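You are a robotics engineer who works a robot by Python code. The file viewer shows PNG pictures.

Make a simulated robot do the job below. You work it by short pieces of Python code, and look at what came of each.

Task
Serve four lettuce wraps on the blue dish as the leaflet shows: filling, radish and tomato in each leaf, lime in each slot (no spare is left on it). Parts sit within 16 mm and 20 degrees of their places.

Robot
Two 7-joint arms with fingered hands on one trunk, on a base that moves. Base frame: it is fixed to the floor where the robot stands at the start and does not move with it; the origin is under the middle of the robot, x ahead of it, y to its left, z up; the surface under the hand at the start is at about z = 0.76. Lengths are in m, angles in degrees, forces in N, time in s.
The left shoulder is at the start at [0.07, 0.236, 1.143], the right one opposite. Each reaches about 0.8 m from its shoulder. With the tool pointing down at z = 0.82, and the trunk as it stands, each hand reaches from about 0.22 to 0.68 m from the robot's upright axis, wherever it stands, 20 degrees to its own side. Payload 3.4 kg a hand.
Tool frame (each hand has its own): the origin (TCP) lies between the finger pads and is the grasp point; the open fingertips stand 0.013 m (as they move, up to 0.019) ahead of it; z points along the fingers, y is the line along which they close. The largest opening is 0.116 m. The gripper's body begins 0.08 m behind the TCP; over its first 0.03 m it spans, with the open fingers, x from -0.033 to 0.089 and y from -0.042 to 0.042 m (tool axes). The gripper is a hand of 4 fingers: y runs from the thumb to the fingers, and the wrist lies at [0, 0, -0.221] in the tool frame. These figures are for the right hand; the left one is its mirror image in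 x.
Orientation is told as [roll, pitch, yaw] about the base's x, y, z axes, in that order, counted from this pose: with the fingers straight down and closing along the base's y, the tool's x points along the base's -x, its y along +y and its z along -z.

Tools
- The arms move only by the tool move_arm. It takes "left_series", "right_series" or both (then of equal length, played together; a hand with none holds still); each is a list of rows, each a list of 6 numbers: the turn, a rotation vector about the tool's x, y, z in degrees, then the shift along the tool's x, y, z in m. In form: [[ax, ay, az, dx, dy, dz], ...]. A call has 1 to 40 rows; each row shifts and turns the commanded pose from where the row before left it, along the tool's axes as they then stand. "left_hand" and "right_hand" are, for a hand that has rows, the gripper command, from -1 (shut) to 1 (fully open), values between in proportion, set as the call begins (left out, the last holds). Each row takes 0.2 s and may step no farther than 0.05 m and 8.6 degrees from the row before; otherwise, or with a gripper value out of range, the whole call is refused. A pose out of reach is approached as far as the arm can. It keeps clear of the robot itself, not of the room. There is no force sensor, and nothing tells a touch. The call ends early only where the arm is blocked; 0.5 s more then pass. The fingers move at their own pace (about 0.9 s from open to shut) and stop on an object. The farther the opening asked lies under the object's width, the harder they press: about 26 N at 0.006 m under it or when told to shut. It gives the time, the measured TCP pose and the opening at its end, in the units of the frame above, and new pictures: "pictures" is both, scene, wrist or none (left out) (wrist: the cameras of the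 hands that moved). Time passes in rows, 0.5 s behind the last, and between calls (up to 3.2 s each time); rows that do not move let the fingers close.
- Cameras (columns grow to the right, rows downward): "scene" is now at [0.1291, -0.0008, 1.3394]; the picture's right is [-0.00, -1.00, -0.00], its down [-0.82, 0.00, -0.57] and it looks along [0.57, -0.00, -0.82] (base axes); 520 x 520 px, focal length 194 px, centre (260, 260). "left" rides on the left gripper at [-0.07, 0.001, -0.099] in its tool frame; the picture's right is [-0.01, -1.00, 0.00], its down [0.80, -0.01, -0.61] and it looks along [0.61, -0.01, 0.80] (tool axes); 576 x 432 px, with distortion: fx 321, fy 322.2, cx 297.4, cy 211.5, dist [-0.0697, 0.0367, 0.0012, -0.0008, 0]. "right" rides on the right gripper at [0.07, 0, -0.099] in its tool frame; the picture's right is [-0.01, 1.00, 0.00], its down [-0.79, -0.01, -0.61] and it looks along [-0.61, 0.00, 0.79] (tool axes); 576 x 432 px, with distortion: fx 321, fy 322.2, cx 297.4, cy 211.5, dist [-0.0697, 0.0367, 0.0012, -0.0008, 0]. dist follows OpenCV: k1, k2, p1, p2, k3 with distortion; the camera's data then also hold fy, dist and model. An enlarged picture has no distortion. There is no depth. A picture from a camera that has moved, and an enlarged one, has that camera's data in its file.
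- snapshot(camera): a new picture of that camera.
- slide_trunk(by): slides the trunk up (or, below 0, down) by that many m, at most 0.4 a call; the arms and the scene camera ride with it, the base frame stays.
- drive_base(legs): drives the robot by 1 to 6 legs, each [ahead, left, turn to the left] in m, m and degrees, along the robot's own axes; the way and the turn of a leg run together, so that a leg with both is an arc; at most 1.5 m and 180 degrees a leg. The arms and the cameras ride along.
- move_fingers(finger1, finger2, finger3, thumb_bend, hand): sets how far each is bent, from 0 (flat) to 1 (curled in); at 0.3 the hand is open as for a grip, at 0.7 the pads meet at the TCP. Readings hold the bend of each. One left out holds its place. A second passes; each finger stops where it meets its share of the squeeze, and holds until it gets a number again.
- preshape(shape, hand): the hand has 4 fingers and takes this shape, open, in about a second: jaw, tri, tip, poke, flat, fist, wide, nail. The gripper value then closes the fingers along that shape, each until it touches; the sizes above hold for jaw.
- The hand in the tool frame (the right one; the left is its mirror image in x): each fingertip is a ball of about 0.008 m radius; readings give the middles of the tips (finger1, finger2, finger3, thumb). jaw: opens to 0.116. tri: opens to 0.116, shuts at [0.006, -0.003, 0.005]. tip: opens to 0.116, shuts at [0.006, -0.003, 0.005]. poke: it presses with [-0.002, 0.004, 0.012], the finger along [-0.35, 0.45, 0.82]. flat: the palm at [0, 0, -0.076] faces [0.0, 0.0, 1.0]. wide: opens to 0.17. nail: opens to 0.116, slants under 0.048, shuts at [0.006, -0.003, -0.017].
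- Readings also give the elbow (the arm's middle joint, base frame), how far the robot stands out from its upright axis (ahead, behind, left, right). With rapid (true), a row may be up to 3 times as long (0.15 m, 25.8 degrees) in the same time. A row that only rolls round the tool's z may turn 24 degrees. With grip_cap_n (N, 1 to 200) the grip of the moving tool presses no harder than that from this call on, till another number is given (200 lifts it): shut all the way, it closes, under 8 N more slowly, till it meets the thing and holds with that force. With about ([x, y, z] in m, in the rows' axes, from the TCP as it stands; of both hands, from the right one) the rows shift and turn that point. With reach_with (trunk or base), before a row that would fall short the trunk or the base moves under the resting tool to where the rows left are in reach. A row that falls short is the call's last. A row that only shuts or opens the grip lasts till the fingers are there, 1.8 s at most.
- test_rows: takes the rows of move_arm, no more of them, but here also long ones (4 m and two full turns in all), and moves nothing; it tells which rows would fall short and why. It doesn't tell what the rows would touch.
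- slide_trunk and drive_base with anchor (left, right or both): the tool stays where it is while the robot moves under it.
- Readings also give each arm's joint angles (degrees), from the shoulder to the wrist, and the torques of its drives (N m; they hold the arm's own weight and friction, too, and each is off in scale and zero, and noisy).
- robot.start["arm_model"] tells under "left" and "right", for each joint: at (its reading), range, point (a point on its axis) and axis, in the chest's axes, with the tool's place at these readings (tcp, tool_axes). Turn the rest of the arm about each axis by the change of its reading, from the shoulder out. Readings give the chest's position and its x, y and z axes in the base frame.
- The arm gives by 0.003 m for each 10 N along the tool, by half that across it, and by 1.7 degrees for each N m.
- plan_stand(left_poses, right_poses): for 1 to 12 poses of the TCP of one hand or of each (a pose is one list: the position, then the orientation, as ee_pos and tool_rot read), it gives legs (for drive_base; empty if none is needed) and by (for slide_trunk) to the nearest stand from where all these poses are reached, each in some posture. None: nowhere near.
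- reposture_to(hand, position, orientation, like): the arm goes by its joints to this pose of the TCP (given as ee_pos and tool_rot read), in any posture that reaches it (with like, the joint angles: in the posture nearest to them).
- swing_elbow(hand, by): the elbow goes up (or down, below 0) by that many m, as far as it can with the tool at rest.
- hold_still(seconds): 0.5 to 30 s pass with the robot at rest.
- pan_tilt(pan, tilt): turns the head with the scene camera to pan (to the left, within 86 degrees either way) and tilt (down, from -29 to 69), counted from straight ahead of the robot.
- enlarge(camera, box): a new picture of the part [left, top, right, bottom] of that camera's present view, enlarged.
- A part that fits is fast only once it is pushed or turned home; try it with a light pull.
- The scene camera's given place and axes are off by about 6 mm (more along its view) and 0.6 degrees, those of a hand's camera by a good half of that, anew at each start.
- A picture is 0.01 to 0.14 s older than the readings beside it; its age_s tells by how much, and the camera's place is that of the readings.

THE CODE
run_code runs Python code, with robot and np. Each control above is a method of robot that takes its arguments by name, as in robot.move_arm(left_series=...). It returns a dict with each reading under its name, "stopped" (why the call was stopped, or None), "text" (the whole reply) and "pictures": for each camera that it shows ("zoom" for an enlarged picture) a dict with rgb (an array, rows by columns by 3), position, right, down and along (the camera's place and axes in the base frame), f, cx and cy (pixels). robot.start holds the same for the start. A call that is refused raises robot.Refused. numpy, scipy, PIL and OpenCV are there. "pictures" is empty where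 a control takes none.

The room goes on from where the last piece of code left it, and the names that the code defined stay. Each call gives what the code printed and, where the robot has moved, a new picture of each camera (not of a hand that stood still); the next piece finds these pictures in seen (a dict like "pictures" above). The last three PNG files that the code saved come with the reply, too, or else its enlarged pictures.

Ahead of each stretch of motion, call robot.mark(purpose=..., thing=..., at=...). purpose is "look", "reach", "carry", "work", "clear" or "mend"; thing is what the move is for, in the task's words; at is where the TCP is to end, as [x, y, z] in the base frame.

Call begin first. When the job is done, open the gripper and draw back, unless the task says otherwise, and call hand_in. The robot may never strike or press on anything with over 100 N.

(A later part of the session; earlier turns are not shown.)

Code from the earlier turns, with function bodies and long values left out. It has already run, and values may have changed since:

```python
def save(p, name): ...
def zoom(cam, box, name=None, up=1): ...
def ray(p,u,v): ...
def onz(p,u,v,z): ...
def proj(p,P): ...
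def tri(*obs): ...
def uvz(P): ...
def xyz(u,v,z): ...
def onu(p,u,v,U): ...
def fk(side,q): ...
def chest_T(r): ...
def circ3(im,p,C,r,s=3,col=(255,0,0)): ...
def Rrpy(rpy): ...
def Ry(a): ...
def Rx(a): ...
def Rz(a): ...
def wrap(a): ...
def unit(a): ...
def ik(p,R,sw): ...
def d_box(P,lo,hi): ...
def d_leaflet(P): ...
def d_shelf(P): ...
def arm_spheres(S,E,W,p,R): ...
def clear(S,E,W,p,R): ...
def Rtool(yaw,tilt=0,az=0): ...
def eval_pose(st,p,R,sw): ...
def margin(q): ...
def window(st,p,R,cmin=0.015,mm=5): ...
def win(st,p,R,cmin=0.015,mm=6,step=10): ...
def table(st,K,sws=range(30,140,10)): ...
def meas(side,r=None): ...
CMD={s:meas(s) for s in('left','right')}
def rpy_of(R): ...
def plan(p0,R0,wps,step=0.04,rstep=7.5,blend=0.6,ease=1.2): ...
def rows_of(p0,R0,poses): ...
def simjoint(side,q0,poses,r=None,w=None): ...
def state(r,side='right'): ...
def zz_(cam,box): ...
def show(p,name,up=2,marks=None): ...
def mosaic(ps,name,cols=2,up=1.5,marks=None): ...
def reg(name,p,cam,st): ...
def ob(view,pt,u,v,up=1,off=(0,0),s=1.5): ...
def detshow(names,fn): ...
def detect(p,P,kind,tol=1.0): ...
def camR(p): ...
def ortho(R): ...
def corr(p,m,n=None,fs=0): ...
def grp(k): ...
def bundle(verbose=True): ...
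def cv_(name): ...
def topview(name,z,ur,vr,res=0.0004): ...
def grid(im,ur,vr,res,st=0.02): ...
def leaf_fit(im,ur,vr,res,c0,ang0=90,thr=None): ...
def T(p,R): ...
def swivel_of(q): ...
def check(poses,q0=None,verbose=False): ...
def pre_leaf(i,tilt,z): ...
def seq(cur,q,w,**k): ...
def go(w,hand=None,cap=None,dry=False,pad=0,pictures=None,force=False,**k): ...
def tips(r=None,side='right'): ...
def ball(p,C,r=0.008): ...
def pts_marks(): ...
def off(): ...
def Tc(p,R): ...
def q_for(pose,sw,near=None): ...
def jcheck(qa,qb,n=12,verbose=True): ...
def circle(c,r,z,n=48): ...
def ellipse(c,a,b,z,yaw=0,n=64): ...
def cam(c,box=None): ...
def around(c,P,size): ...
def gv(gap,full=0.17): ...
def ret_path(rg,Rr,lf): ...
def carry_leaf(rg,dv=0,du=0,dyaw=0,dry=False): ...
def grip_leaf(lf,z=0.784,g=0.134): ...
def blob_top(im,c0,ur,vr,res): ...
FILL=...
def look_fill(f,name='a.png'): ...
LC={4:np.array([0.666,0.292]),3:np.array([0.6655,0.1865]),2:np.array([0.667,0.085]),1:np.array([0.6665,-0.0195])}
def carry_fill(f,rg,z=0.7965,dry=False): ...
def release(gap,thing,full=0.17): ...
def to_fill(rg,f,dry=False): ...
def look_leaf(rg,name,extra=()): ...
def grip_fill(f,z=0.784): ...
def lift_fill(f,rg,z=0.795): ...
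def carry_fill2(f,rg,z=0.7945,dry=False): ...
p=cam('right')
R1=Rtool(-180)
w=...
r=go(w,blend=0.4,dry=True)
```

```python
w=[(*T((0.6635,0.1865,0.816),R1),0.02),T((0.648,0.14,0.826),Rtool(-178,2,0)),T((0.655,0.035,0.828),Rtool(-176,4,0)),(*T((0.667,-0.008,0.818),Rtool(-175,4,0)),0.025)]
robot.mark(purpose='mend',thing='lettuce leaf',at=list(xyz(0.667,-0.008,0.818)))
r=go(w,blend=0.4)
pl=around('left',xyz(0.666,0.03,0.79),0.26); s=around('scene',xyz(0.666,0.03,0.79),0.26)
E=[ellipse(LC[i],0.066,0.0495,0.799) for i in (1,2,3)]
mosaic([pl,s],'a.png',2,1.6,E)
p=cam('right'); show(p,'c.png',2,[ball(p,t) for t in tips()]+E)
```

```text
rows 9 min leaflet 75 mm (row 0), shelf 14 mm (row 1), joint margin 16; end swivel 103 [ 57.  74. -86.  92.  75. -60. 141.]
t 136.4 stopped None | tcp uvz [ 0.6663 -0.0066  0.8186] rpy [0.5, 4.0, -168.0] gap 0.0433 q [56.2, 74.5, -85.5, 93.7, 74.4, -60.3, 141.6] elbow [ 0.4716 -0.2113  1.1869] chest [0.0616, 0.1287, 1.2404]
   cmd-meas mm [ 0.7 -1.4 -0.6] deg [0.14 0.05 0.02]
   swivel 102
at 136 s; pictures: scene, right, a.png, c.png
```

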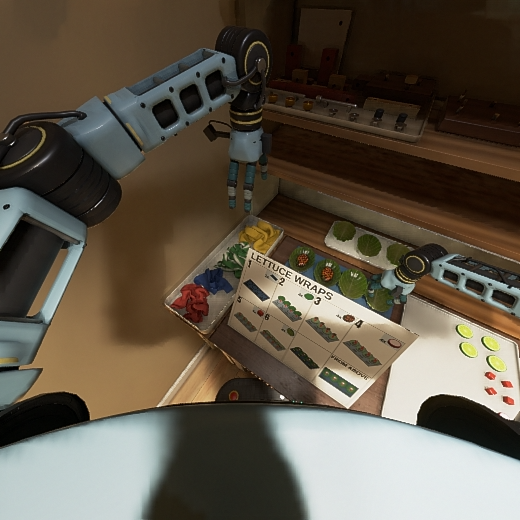

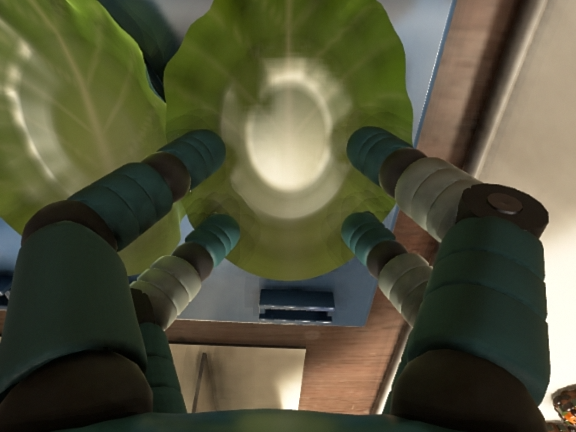

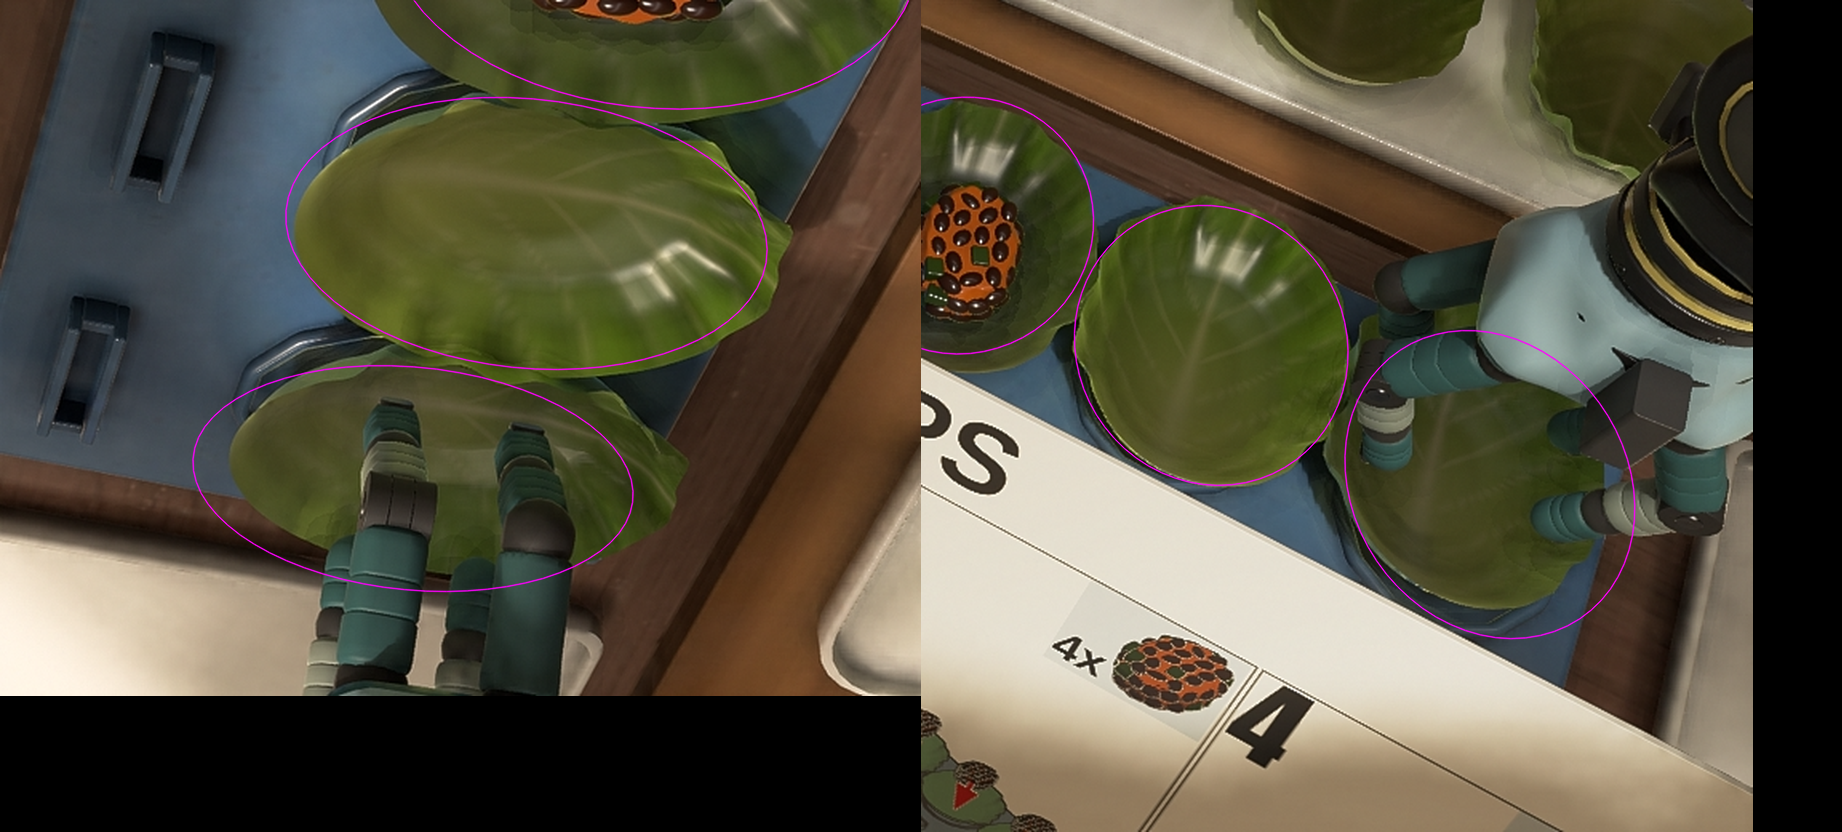

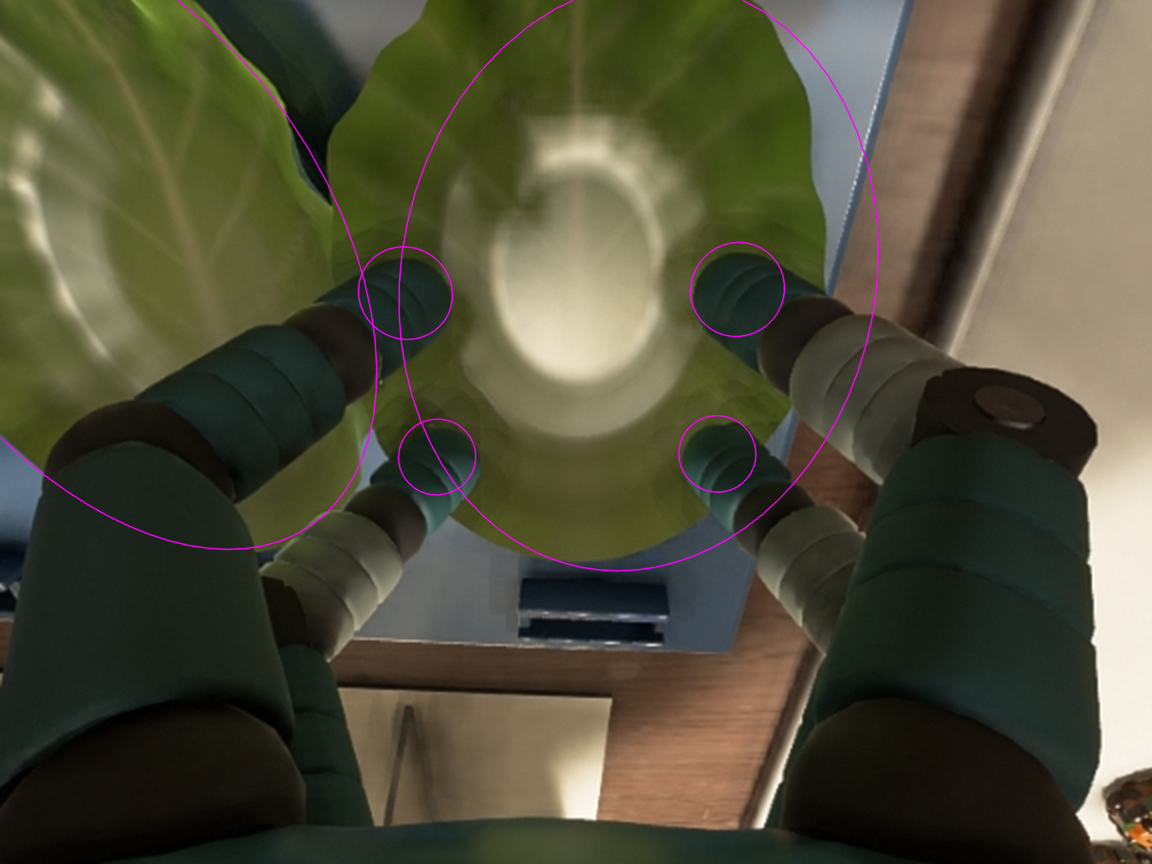

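```python
robot.mark(purpose='mend',thing='lettuce leaf',at=list(xyz(0.664,-0.021,0.797)))
w=[(*Tc((0.673,-0.009,0.8005),Rtool(-175,1,0)),0.012),(*Tc((0.6635,-0.0215,0.797),Rtool(-180)),0.005)]
r=go(w,blend=0.3)
print(r['right_fingertips'])
def look1():
    pl=around('left',xyz(0.666,0.03,0.79),0.26); s=around('scene',xyz(0.666,0.03,0.79),0.26)
    E=[ellipse(LC[i],0.066,0.0495,0.799) for i in (1,2,3)]
    mosaic([pl,s],'a.png',2,1.6,E)
    p=cam('right'); show(p,'c.png',2,[ball(p,t) for t in tips()]+E)
look1()
```

```text
rows 7 min leaflet 120 mm (row 0), shelf 18 mm (row 0), joint margin 32; end swivel 104 [ 54.  72. -86.  86.  80. -59. 140.]
t 138.4 stopped None | tcp uvz [ 0.6642 -0.0212  0.7972] rpy [-0.2, 0.1, -173.2] gap 0.0399 q [53.9, 72.4, -85.2, 87.0, 79.9, -59.7, 140.0] elbow [ 0.4721 -0.2065  1.1784] chest [0.0612, 0.1289, 1.2404]
   cmd-meas mm [ 0.1 -1.7 -0.8] deg [-0.21  0.08  0.2 ]
   swivel 104
[[0.0193, 0.0275, 0.0044], [-0.0192, 0.0267, 0.0037], [-0.0187, -0.0282, 0.0043], [0.019, -0.0274, 0.0045]]
at 138 s; pictures: scene, right, a.png, c.png
```

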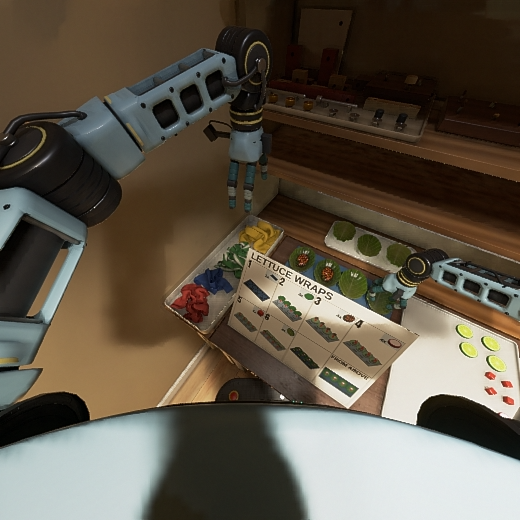

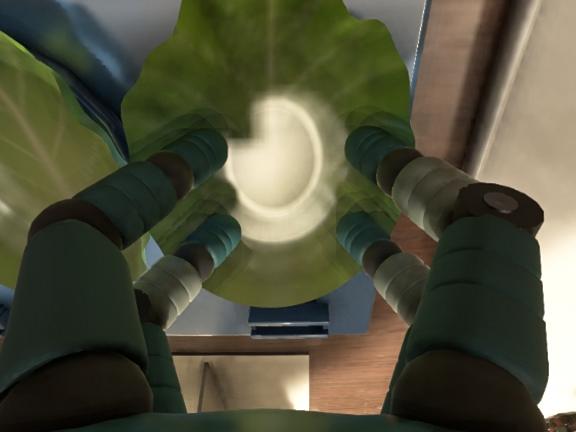

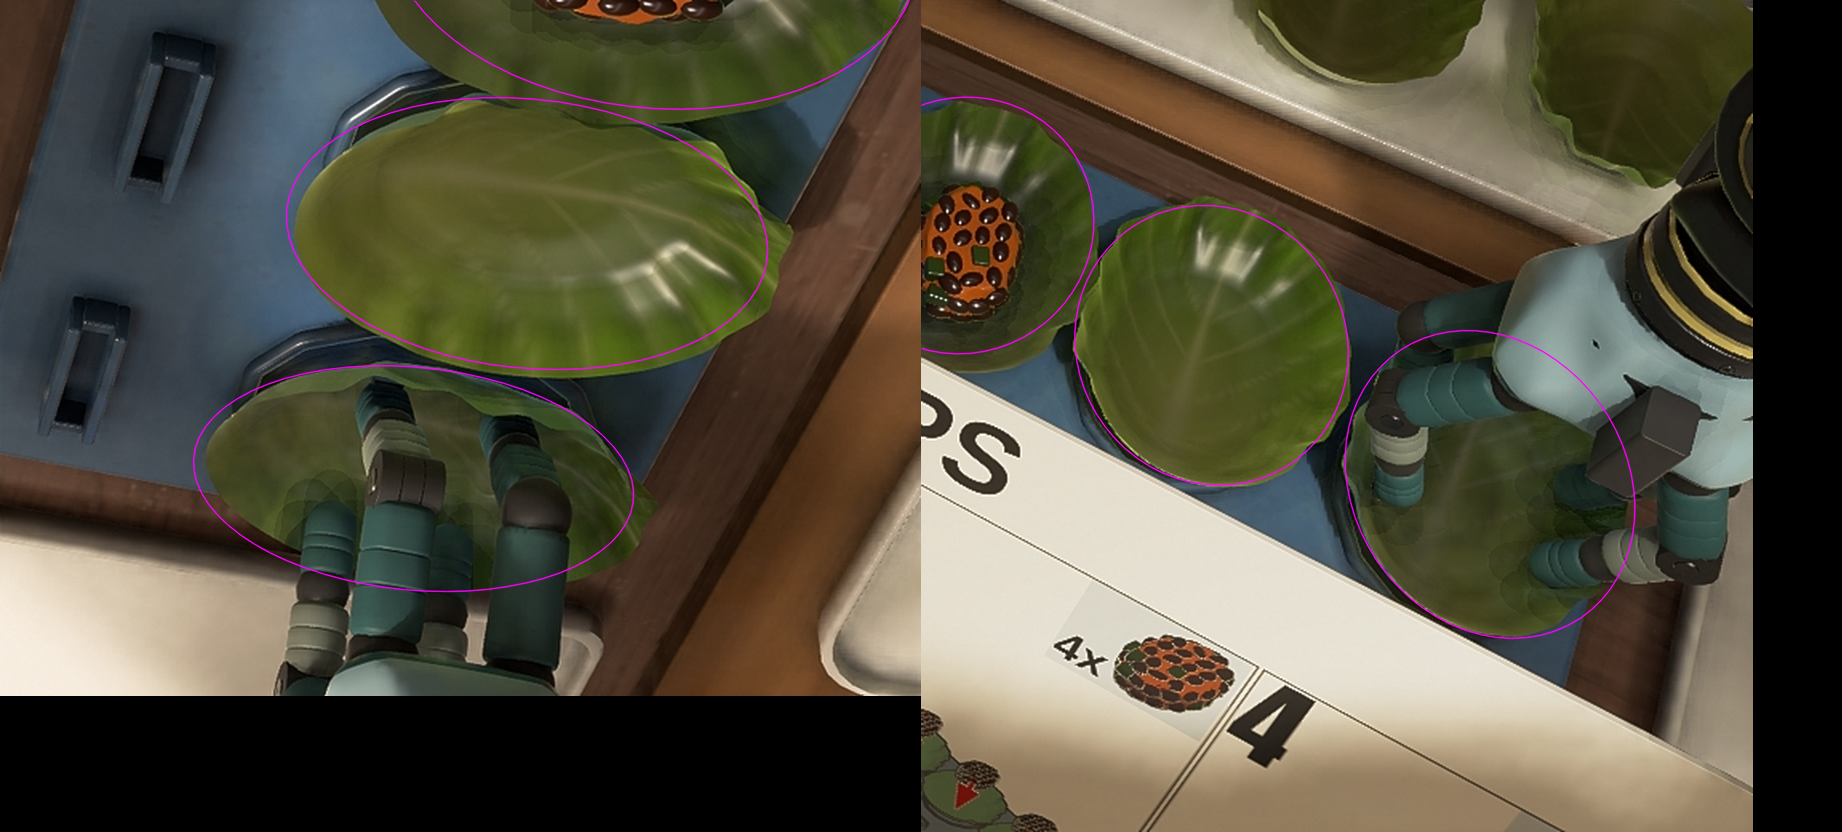

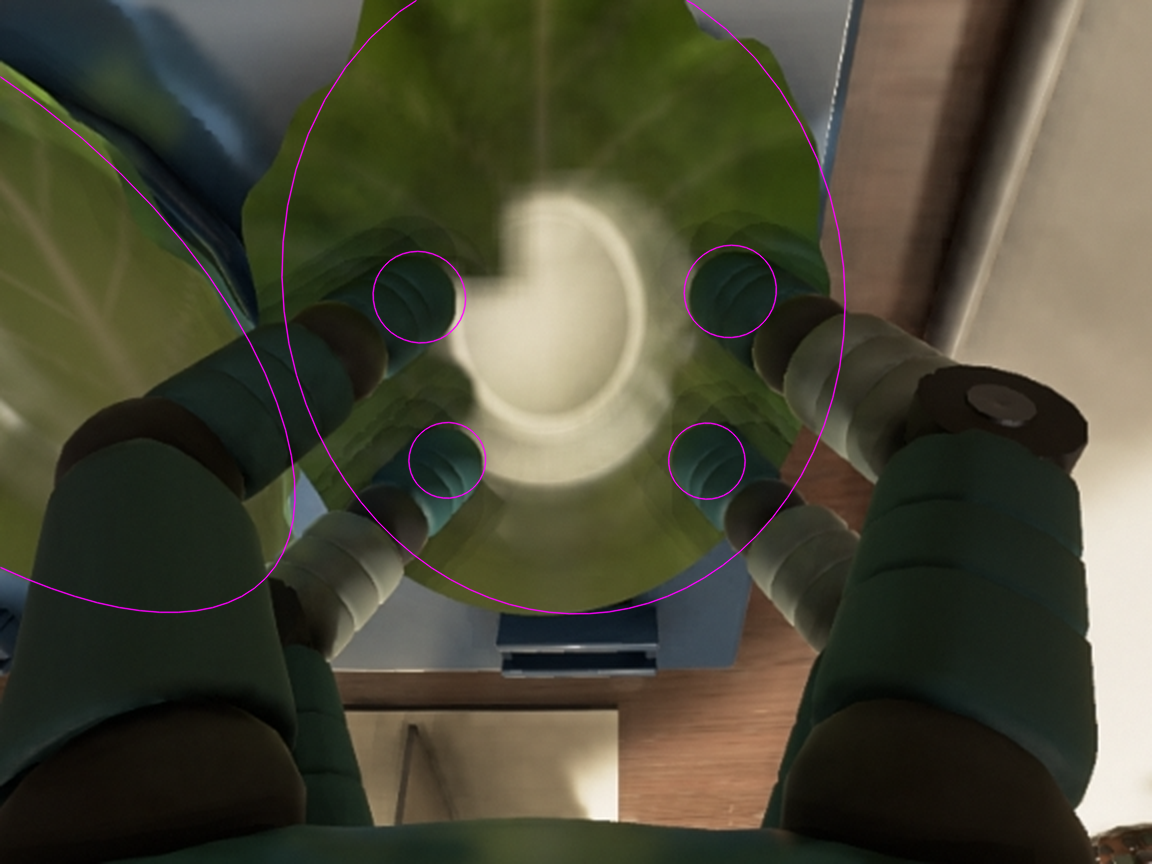

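```python
r=to_fill(1,2)
look_fill(2,'b.png')
pl=around('left',xyz(0.666,0.03,0.79),0.26); s=around('scene',xyz(0.666,0.08,0.79),0.36)
E=[ellipse(LC[i],0.066,0.0495,0.799) for i in (1,2,3)]
mosaic([pl,s],'a.png',2,1.6,E)
```

```text
rows 16 min leaflet 124 mm (row 0), shelf 16 mm (row 1), joint margin 25; end swivel 155 [  45.  121. -117.  111.   96.  -21.   15.]
t 142.3 stopped None | tcp uvz [ 0.4296 -0.303   0.8137] rpy [0.1, 0.0, -86.4] gap 0.0423 q [46.8, 122.5, -117.9, 111.7, 94.2, -21.8, 16.0] elbow [ 0.3089 -0.301   1.319 ] chest [0.0603, 0.127, 1.2397]
   cmd-meas mm [ 0.4 -1.5 -1.7] deg [-0.01  0.1   0.4 ]
   swivel 153
[ 0.4295 -0.3063 86.0084]
at 142 s; pictures: scene, right, b.png, a.png
```

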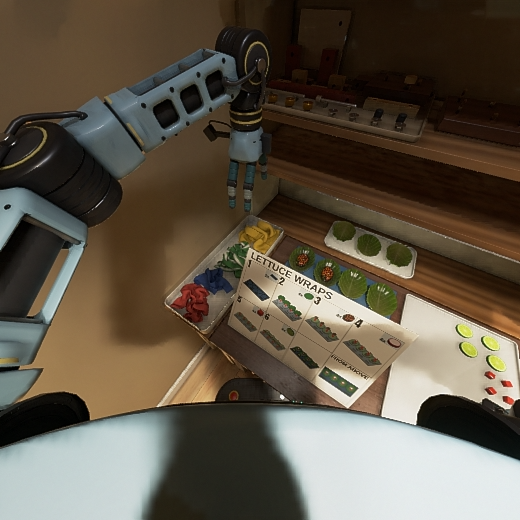

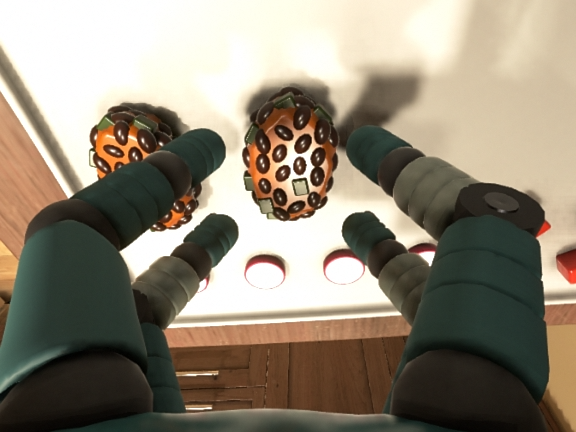

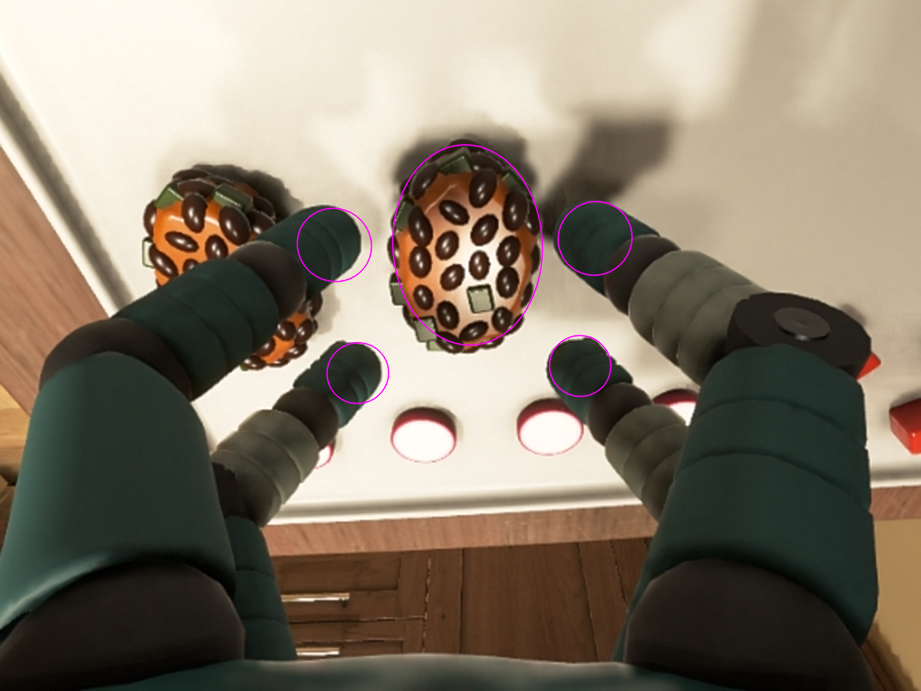

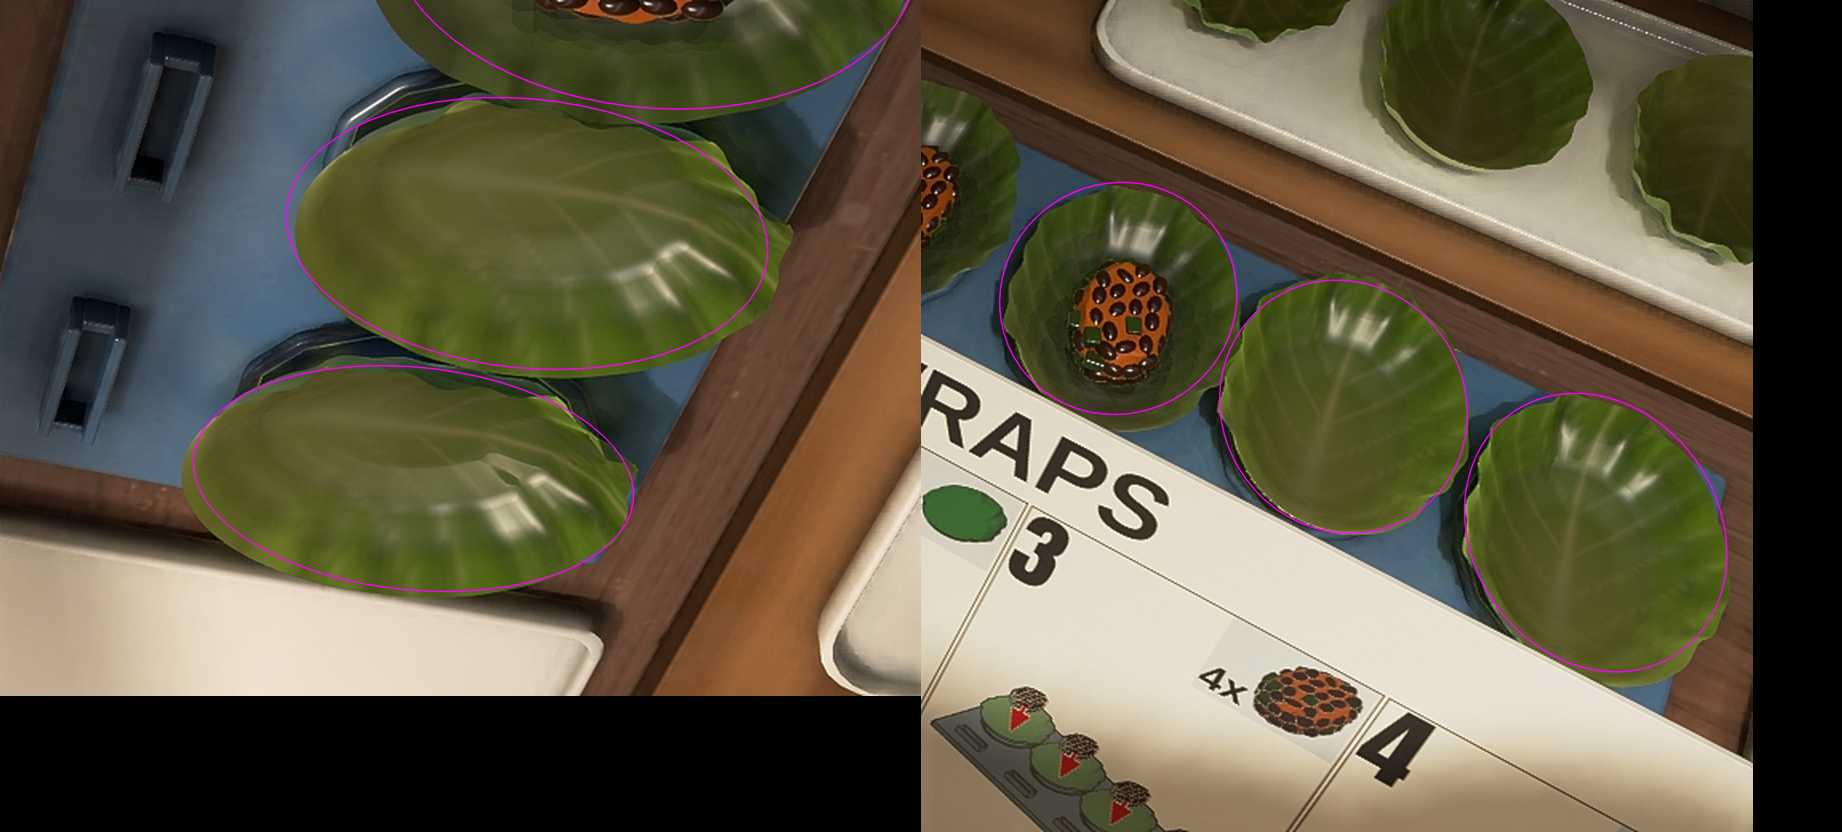

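```python
LC[1]=(0.6640,-0.020); LC[3]=(0.664,0.186)
FILL[2]=(0.4295,-0.3050,86.5)
def grip_fill(f,z=0.7815):
    R_=Rtool(FILL[f][2]-180)
    r=go([(*Tc((*FILL[f][:2],z),R_),0.016)],hand=gv(0.048),cap=200)
    dz=uvz(meas('right')[0])[2]
    if dz>0.7835: r=go([Tc((*FILL[f][:2],0.782),R_)],ease=0.01)
    r=go([CMD['right']],hand=-1,cap=13,pad=3,ease=0.01); print(r['right_fingertips'],[uvz(t)[2] for t in tips()])
    return r
r=grip_fill(2)
p=cam('right'); show(p,'b.png',1.5,[ball(p,t) for t in tips()])
ok=lift_fill(2,2); print(ok)
p=cam('right'); show(p,'c.png',1.5,[ball(p,t) for t in tips()])
```

```text
rows 4 min leaflet 183 mm (row 0), shelf 231 mm (row 0), joint margin 24; end swivel 158 [  48.  115. -123.  106.   94.  -17.   18.]
t 143.5 stopped None | tcp uvz [ 0.4297 -0.3043  0.781 ] rpy [0.1, 0.2, -86.8] gap 0.0476 q [47.9, 115.4, -122.9, 106.3, 94.6, -17.0, 17.8] elbow [ 0.3318 -0.3019  1.2924] chest [0.0605, 0.1268, 1.2397]
   cmd-meas mm [ 0.2 -2.2 -1.2] deg [-0.21  0.09  0.3 ]
   swivel 158
rows 4 min leaflet 188 mm (row 0), shelf 237 mm (row 0), joint margin 24; end swivel 158 [  48.  115. -123.  106.   94.  -17.   19.]
t 145.2 stopped None | tcp uvz [ 0.4298 -0.3043  0.7807] rpy [0.1, 0.2, -86.7] gap 0.0317 q [47.8, 115.4, -122.9, 106.3, 94.5, -17.0, 18.0] elbow [ 0.3289 -0.3014  1.2931] chest [0.0604, 0.1268, 1.2397]
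   cmd-meas mm [ 0.1 -2.2 -0.9] deg [-0.21  0.09  0.2 ]
   swivel 158
[[0.0186, 0.0224, 0.0049], [-0.0185, 0.0228, 0.004], [-0.0187, -0.0231, 0.0042], [0.0185, -0.0219, 0.0043]] [np.float64(0.7759040585490932), np.float64(0.7766752466548038), np.float64(0.776394439963671), np.float64(0.7764263873391386)]
rows 3 min leaflet 185 mm (row 2), shelf 232 mm (row 2), joint margin 25; end swivel 154 [  47.  120. -119.  110.   95.  -21.   16.]
t 146.3 stopped None | tcp uvz [ 0.43   -0.3065  0.8046] rpy [0.1, 0.2, -86.7] gap 0.0317 q [46.8, 120.6, -119.2, 110.0, 95.3, -20.4, 15.7] elbow [ 0.3139 -0.2988  1.3107] chest [0.0603, 0.1269, 1.2397]
   cmd-meas mm [-0.  -0.  -0.5] deg [-0.21  0.09  0.2 ]
   swivel 155
[[ 0.0186  0.0224  0.0049]
 [-0.0185  0.0228  0.004 ]
 [-0.0187 -0.0231  0.0042]
 [ 0.0185 -0.0219  0.0043]]
True
at 146 s; pictures: scene, right, b.png, c.png
```

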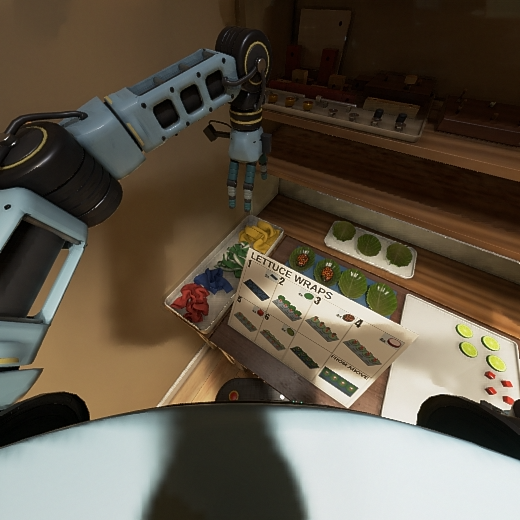

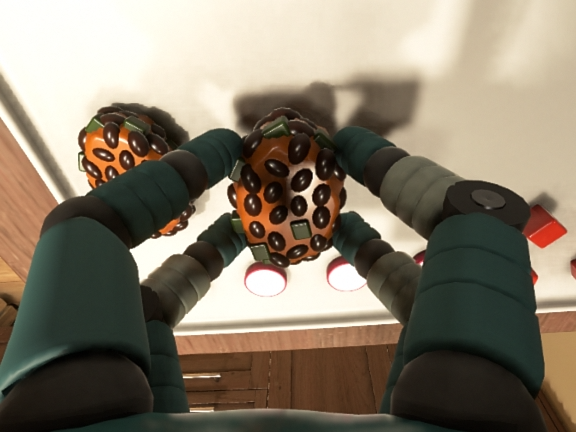

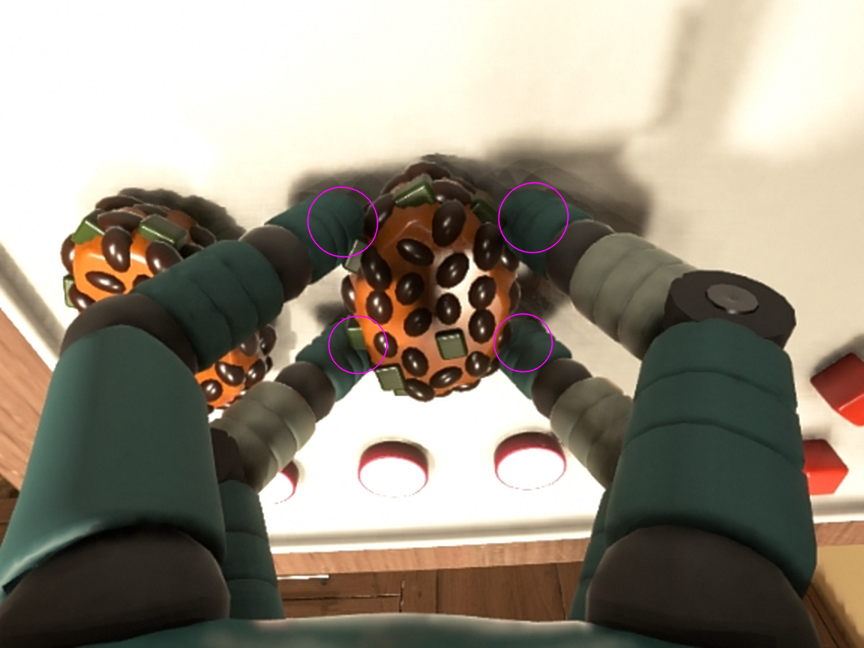

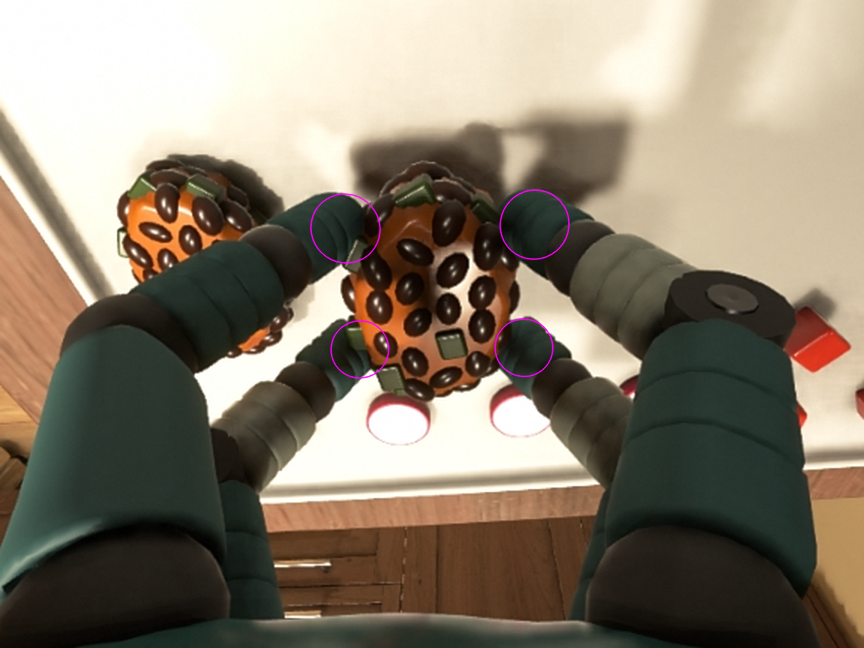

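```python
LC[2]=(0.6675,0.0845)
r=carry_fill2(2,2,z=0.7955)
print(r['right_fingertips'],[uvz(t) for t in tips()])
look_leaf(2,'a.png');
p=cam('right'); show(p,'c.png',1.5,[ball(p,t) for t in tips()]+[ellipse(LC[2],0.066,0.0495,0.799)])
```

```text
rows 17 min leaflet 85 mm (row 16), shelf 14 mm (row 14), joint margin 20; end swivel 94 [ 58.  56. -84.  79.  75. -66. 149.]
t 150.1 stopped None | tcp uvz [0.6678 0.0853 0.7971] rpy [-0.1, 0.2, -173.0] gap 0.0317 q [58.8, 56.8, -85.7, 81.1, 75.5, -65.8, 149.8] elbow [ 0.5001 -0.1402  1.1491] chest [0.0614, 0.1297, 1.2379]
   cmd-meas mm [-0.3 -0.8 -1.6] deg [-0.12  0.19 -0.  ]
   swivel 95
[[0.0186, 0.0224, 0.0049], [-0.0185, 0.0228, 0.004], [-0.0187, -0.0231, 0.0042], [0.0185, -0.0219, 0.0043]] [array([0.6864, 0.0629, 0.7922]), array([0.6493, 0.0625, 0.793 ]), array([0.6491, 0.1084, 0.7929]), array([0.6863, 0.1072, 0.7929])]
at 150 s; pictures: scene, right, a.png, c.png
```

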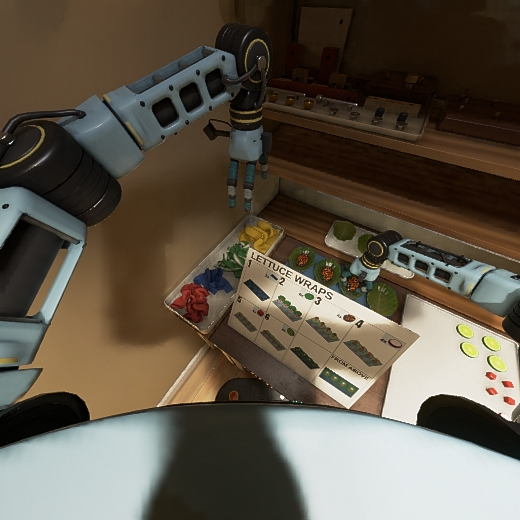

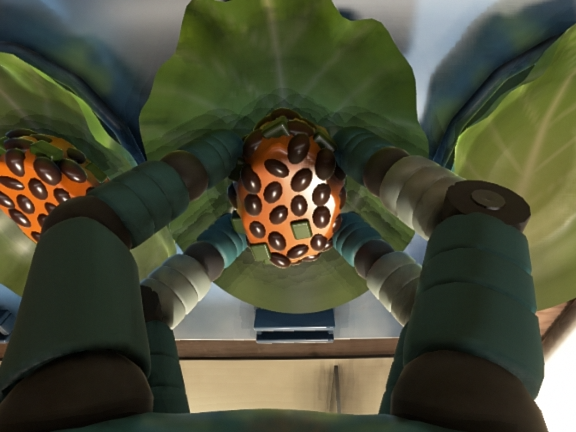

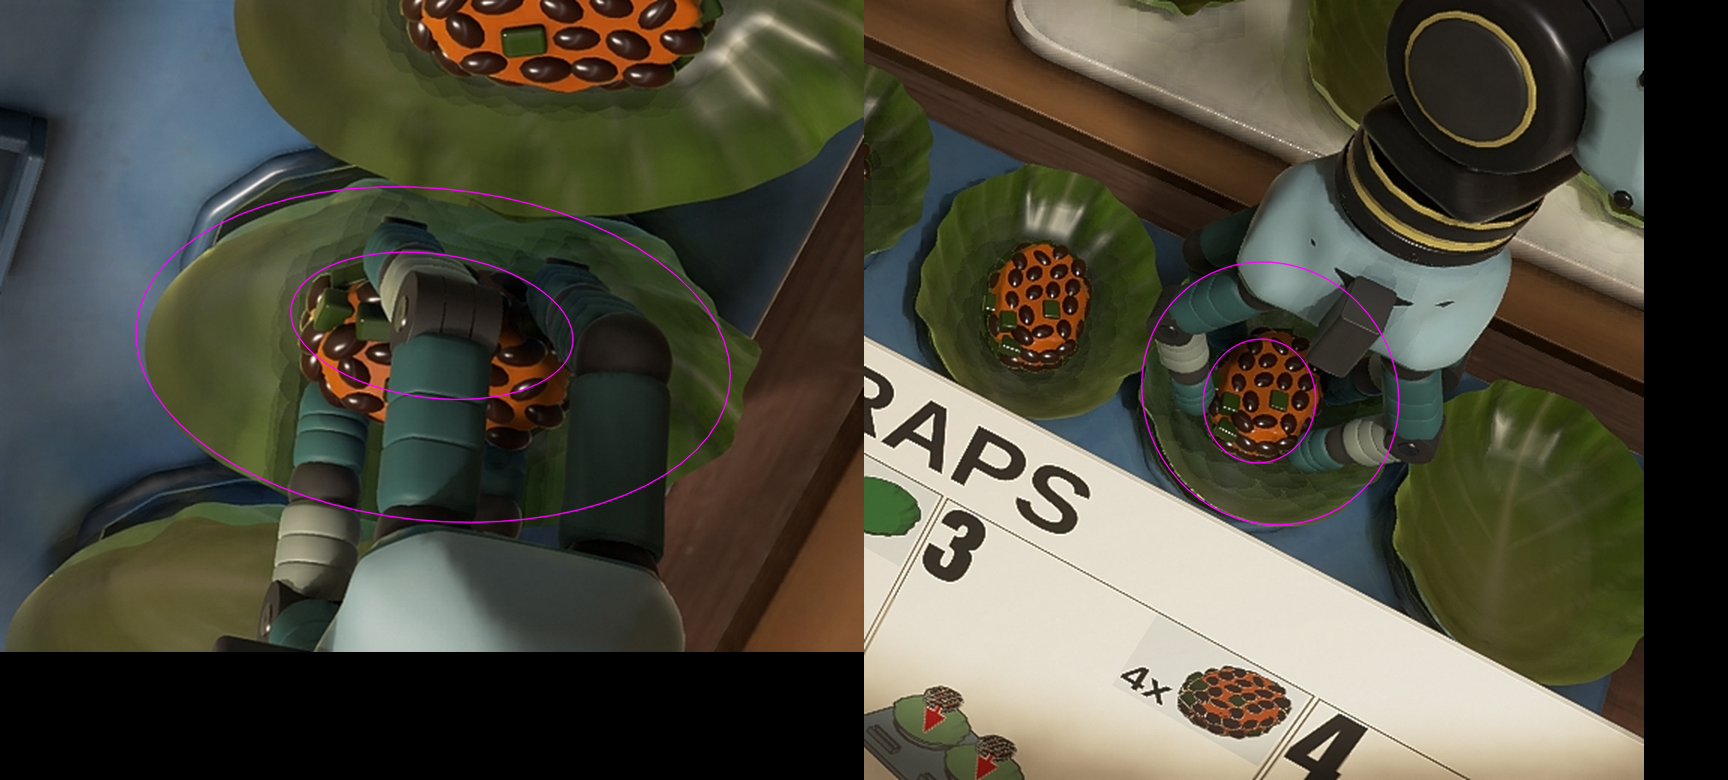

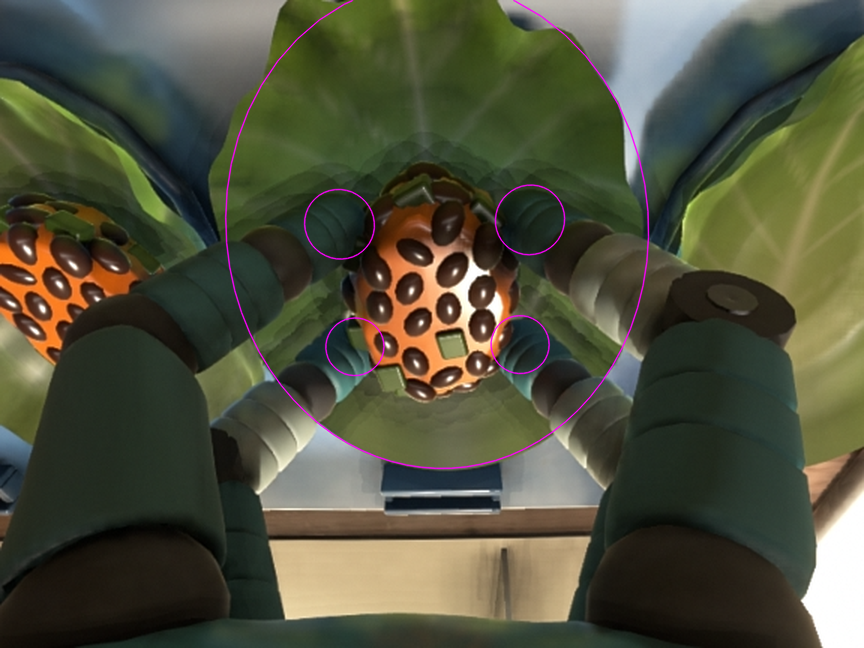

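```python
r=go([Tc((0.6675,0.0855,0.7945),Rtool(-180))],ease=0.01)
r=release(0.042,'filling')
p=cam('right'); show(p,'c.png',1.5,[ball(p,t) for t in tips()]+[ellipse(LC[2],0.066,0.0495,0.799)])
print(r['right_fingertips'])
r=to_fill(2,1)
look_fill(1,'b.png')
pl=around('left',xyz(0.666,0.13,0.79),0.36); s=around('scene',xyz(0.666,0.13,0.79),0.42)
E=[ellipse(LC[i],0.066,0.0495,0.799) for i in (1,2,3,4)]
mosaic([pl,s],'a.png',2,1.6,E)
```

```text
rows 1 min leaflet 86 mm (row 0), shelf 27 mm (row 0), joint margin 23; end swivel 95 [ 58.  56. -86.  80.  76. -65. 149.]
t 150.6 stopped None | tcp uvz [0.6681 0.0858 0.7935] rpy [-0.1, 0.2, -172.9] gap 0.0317 q [58.5, 56.5, -85.7, 80.7, 75.3, -65.4, 149.7] elbow [ 0.5001 -0.1385  1.151 ] chest [0.0614, 0.1297, 1.2379]
   cmd-meas mm [-0.9 -1.1 -0.6] deg [-0.12  0.19 -0.1 ]
   swivel 95
rows 1 min leaflet 85 mm (row 0), shelf 27 mm (row 0), joint margin 23; end swivel 95 [ 58.  56. -86.  80.  76. -65. 149.]
t 152.3 stopped None | tcp uvz [0.667  0.0858 0.7943] rpy [-0.1, 0.3, -173.0] gap 0.0425 q [58.6, 56.6, -85.6, 80.8, 75.4, -65.5, 149.7] elbow [ 0.5001 -0.1385  1.151 ] chest [0.0608, 0.129, 1.238]
   cmd-meas mm [ 0.2 -1.1 -1.4] deg [-0.14  0.29 -0.  ]
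   swivel 95
[[0.0186, 0.0284, 0.0035], [-0.0187, 0.0273, 0.0034], [-0.0188, -0.0274, 0.0035], [0.0174, -0.0274, 0.0034]]
rows 17 min leaflet 89 mm (row 0), shelf 13 mm (row 1), joint margin 19; end swivel 167 [  41.  126. -126.  118.   84.  -11.   11.]
t 156.3 stopped None | tcp uvz [ 0.3577 -0.3031  0.8115] rpy [0.2, 0.0, -75.0] gap 0.0419 q [39.9, 125.3, -125.6, 118.3, 78.9, -8.9, 16.4] elbow [ 0.3042 -0.2946  1.3409] chest [0.0592, 0.127, 1.2392]
   cmd-meas mm [ 2.3 -2.4  0.5] deg [-0.05  0.19  0.  ]
   swivel 169
[ 0.3594 -0.3064 98.478 ]
at 156 s; pictures: scene, right, c.png, b.png, a.png
```

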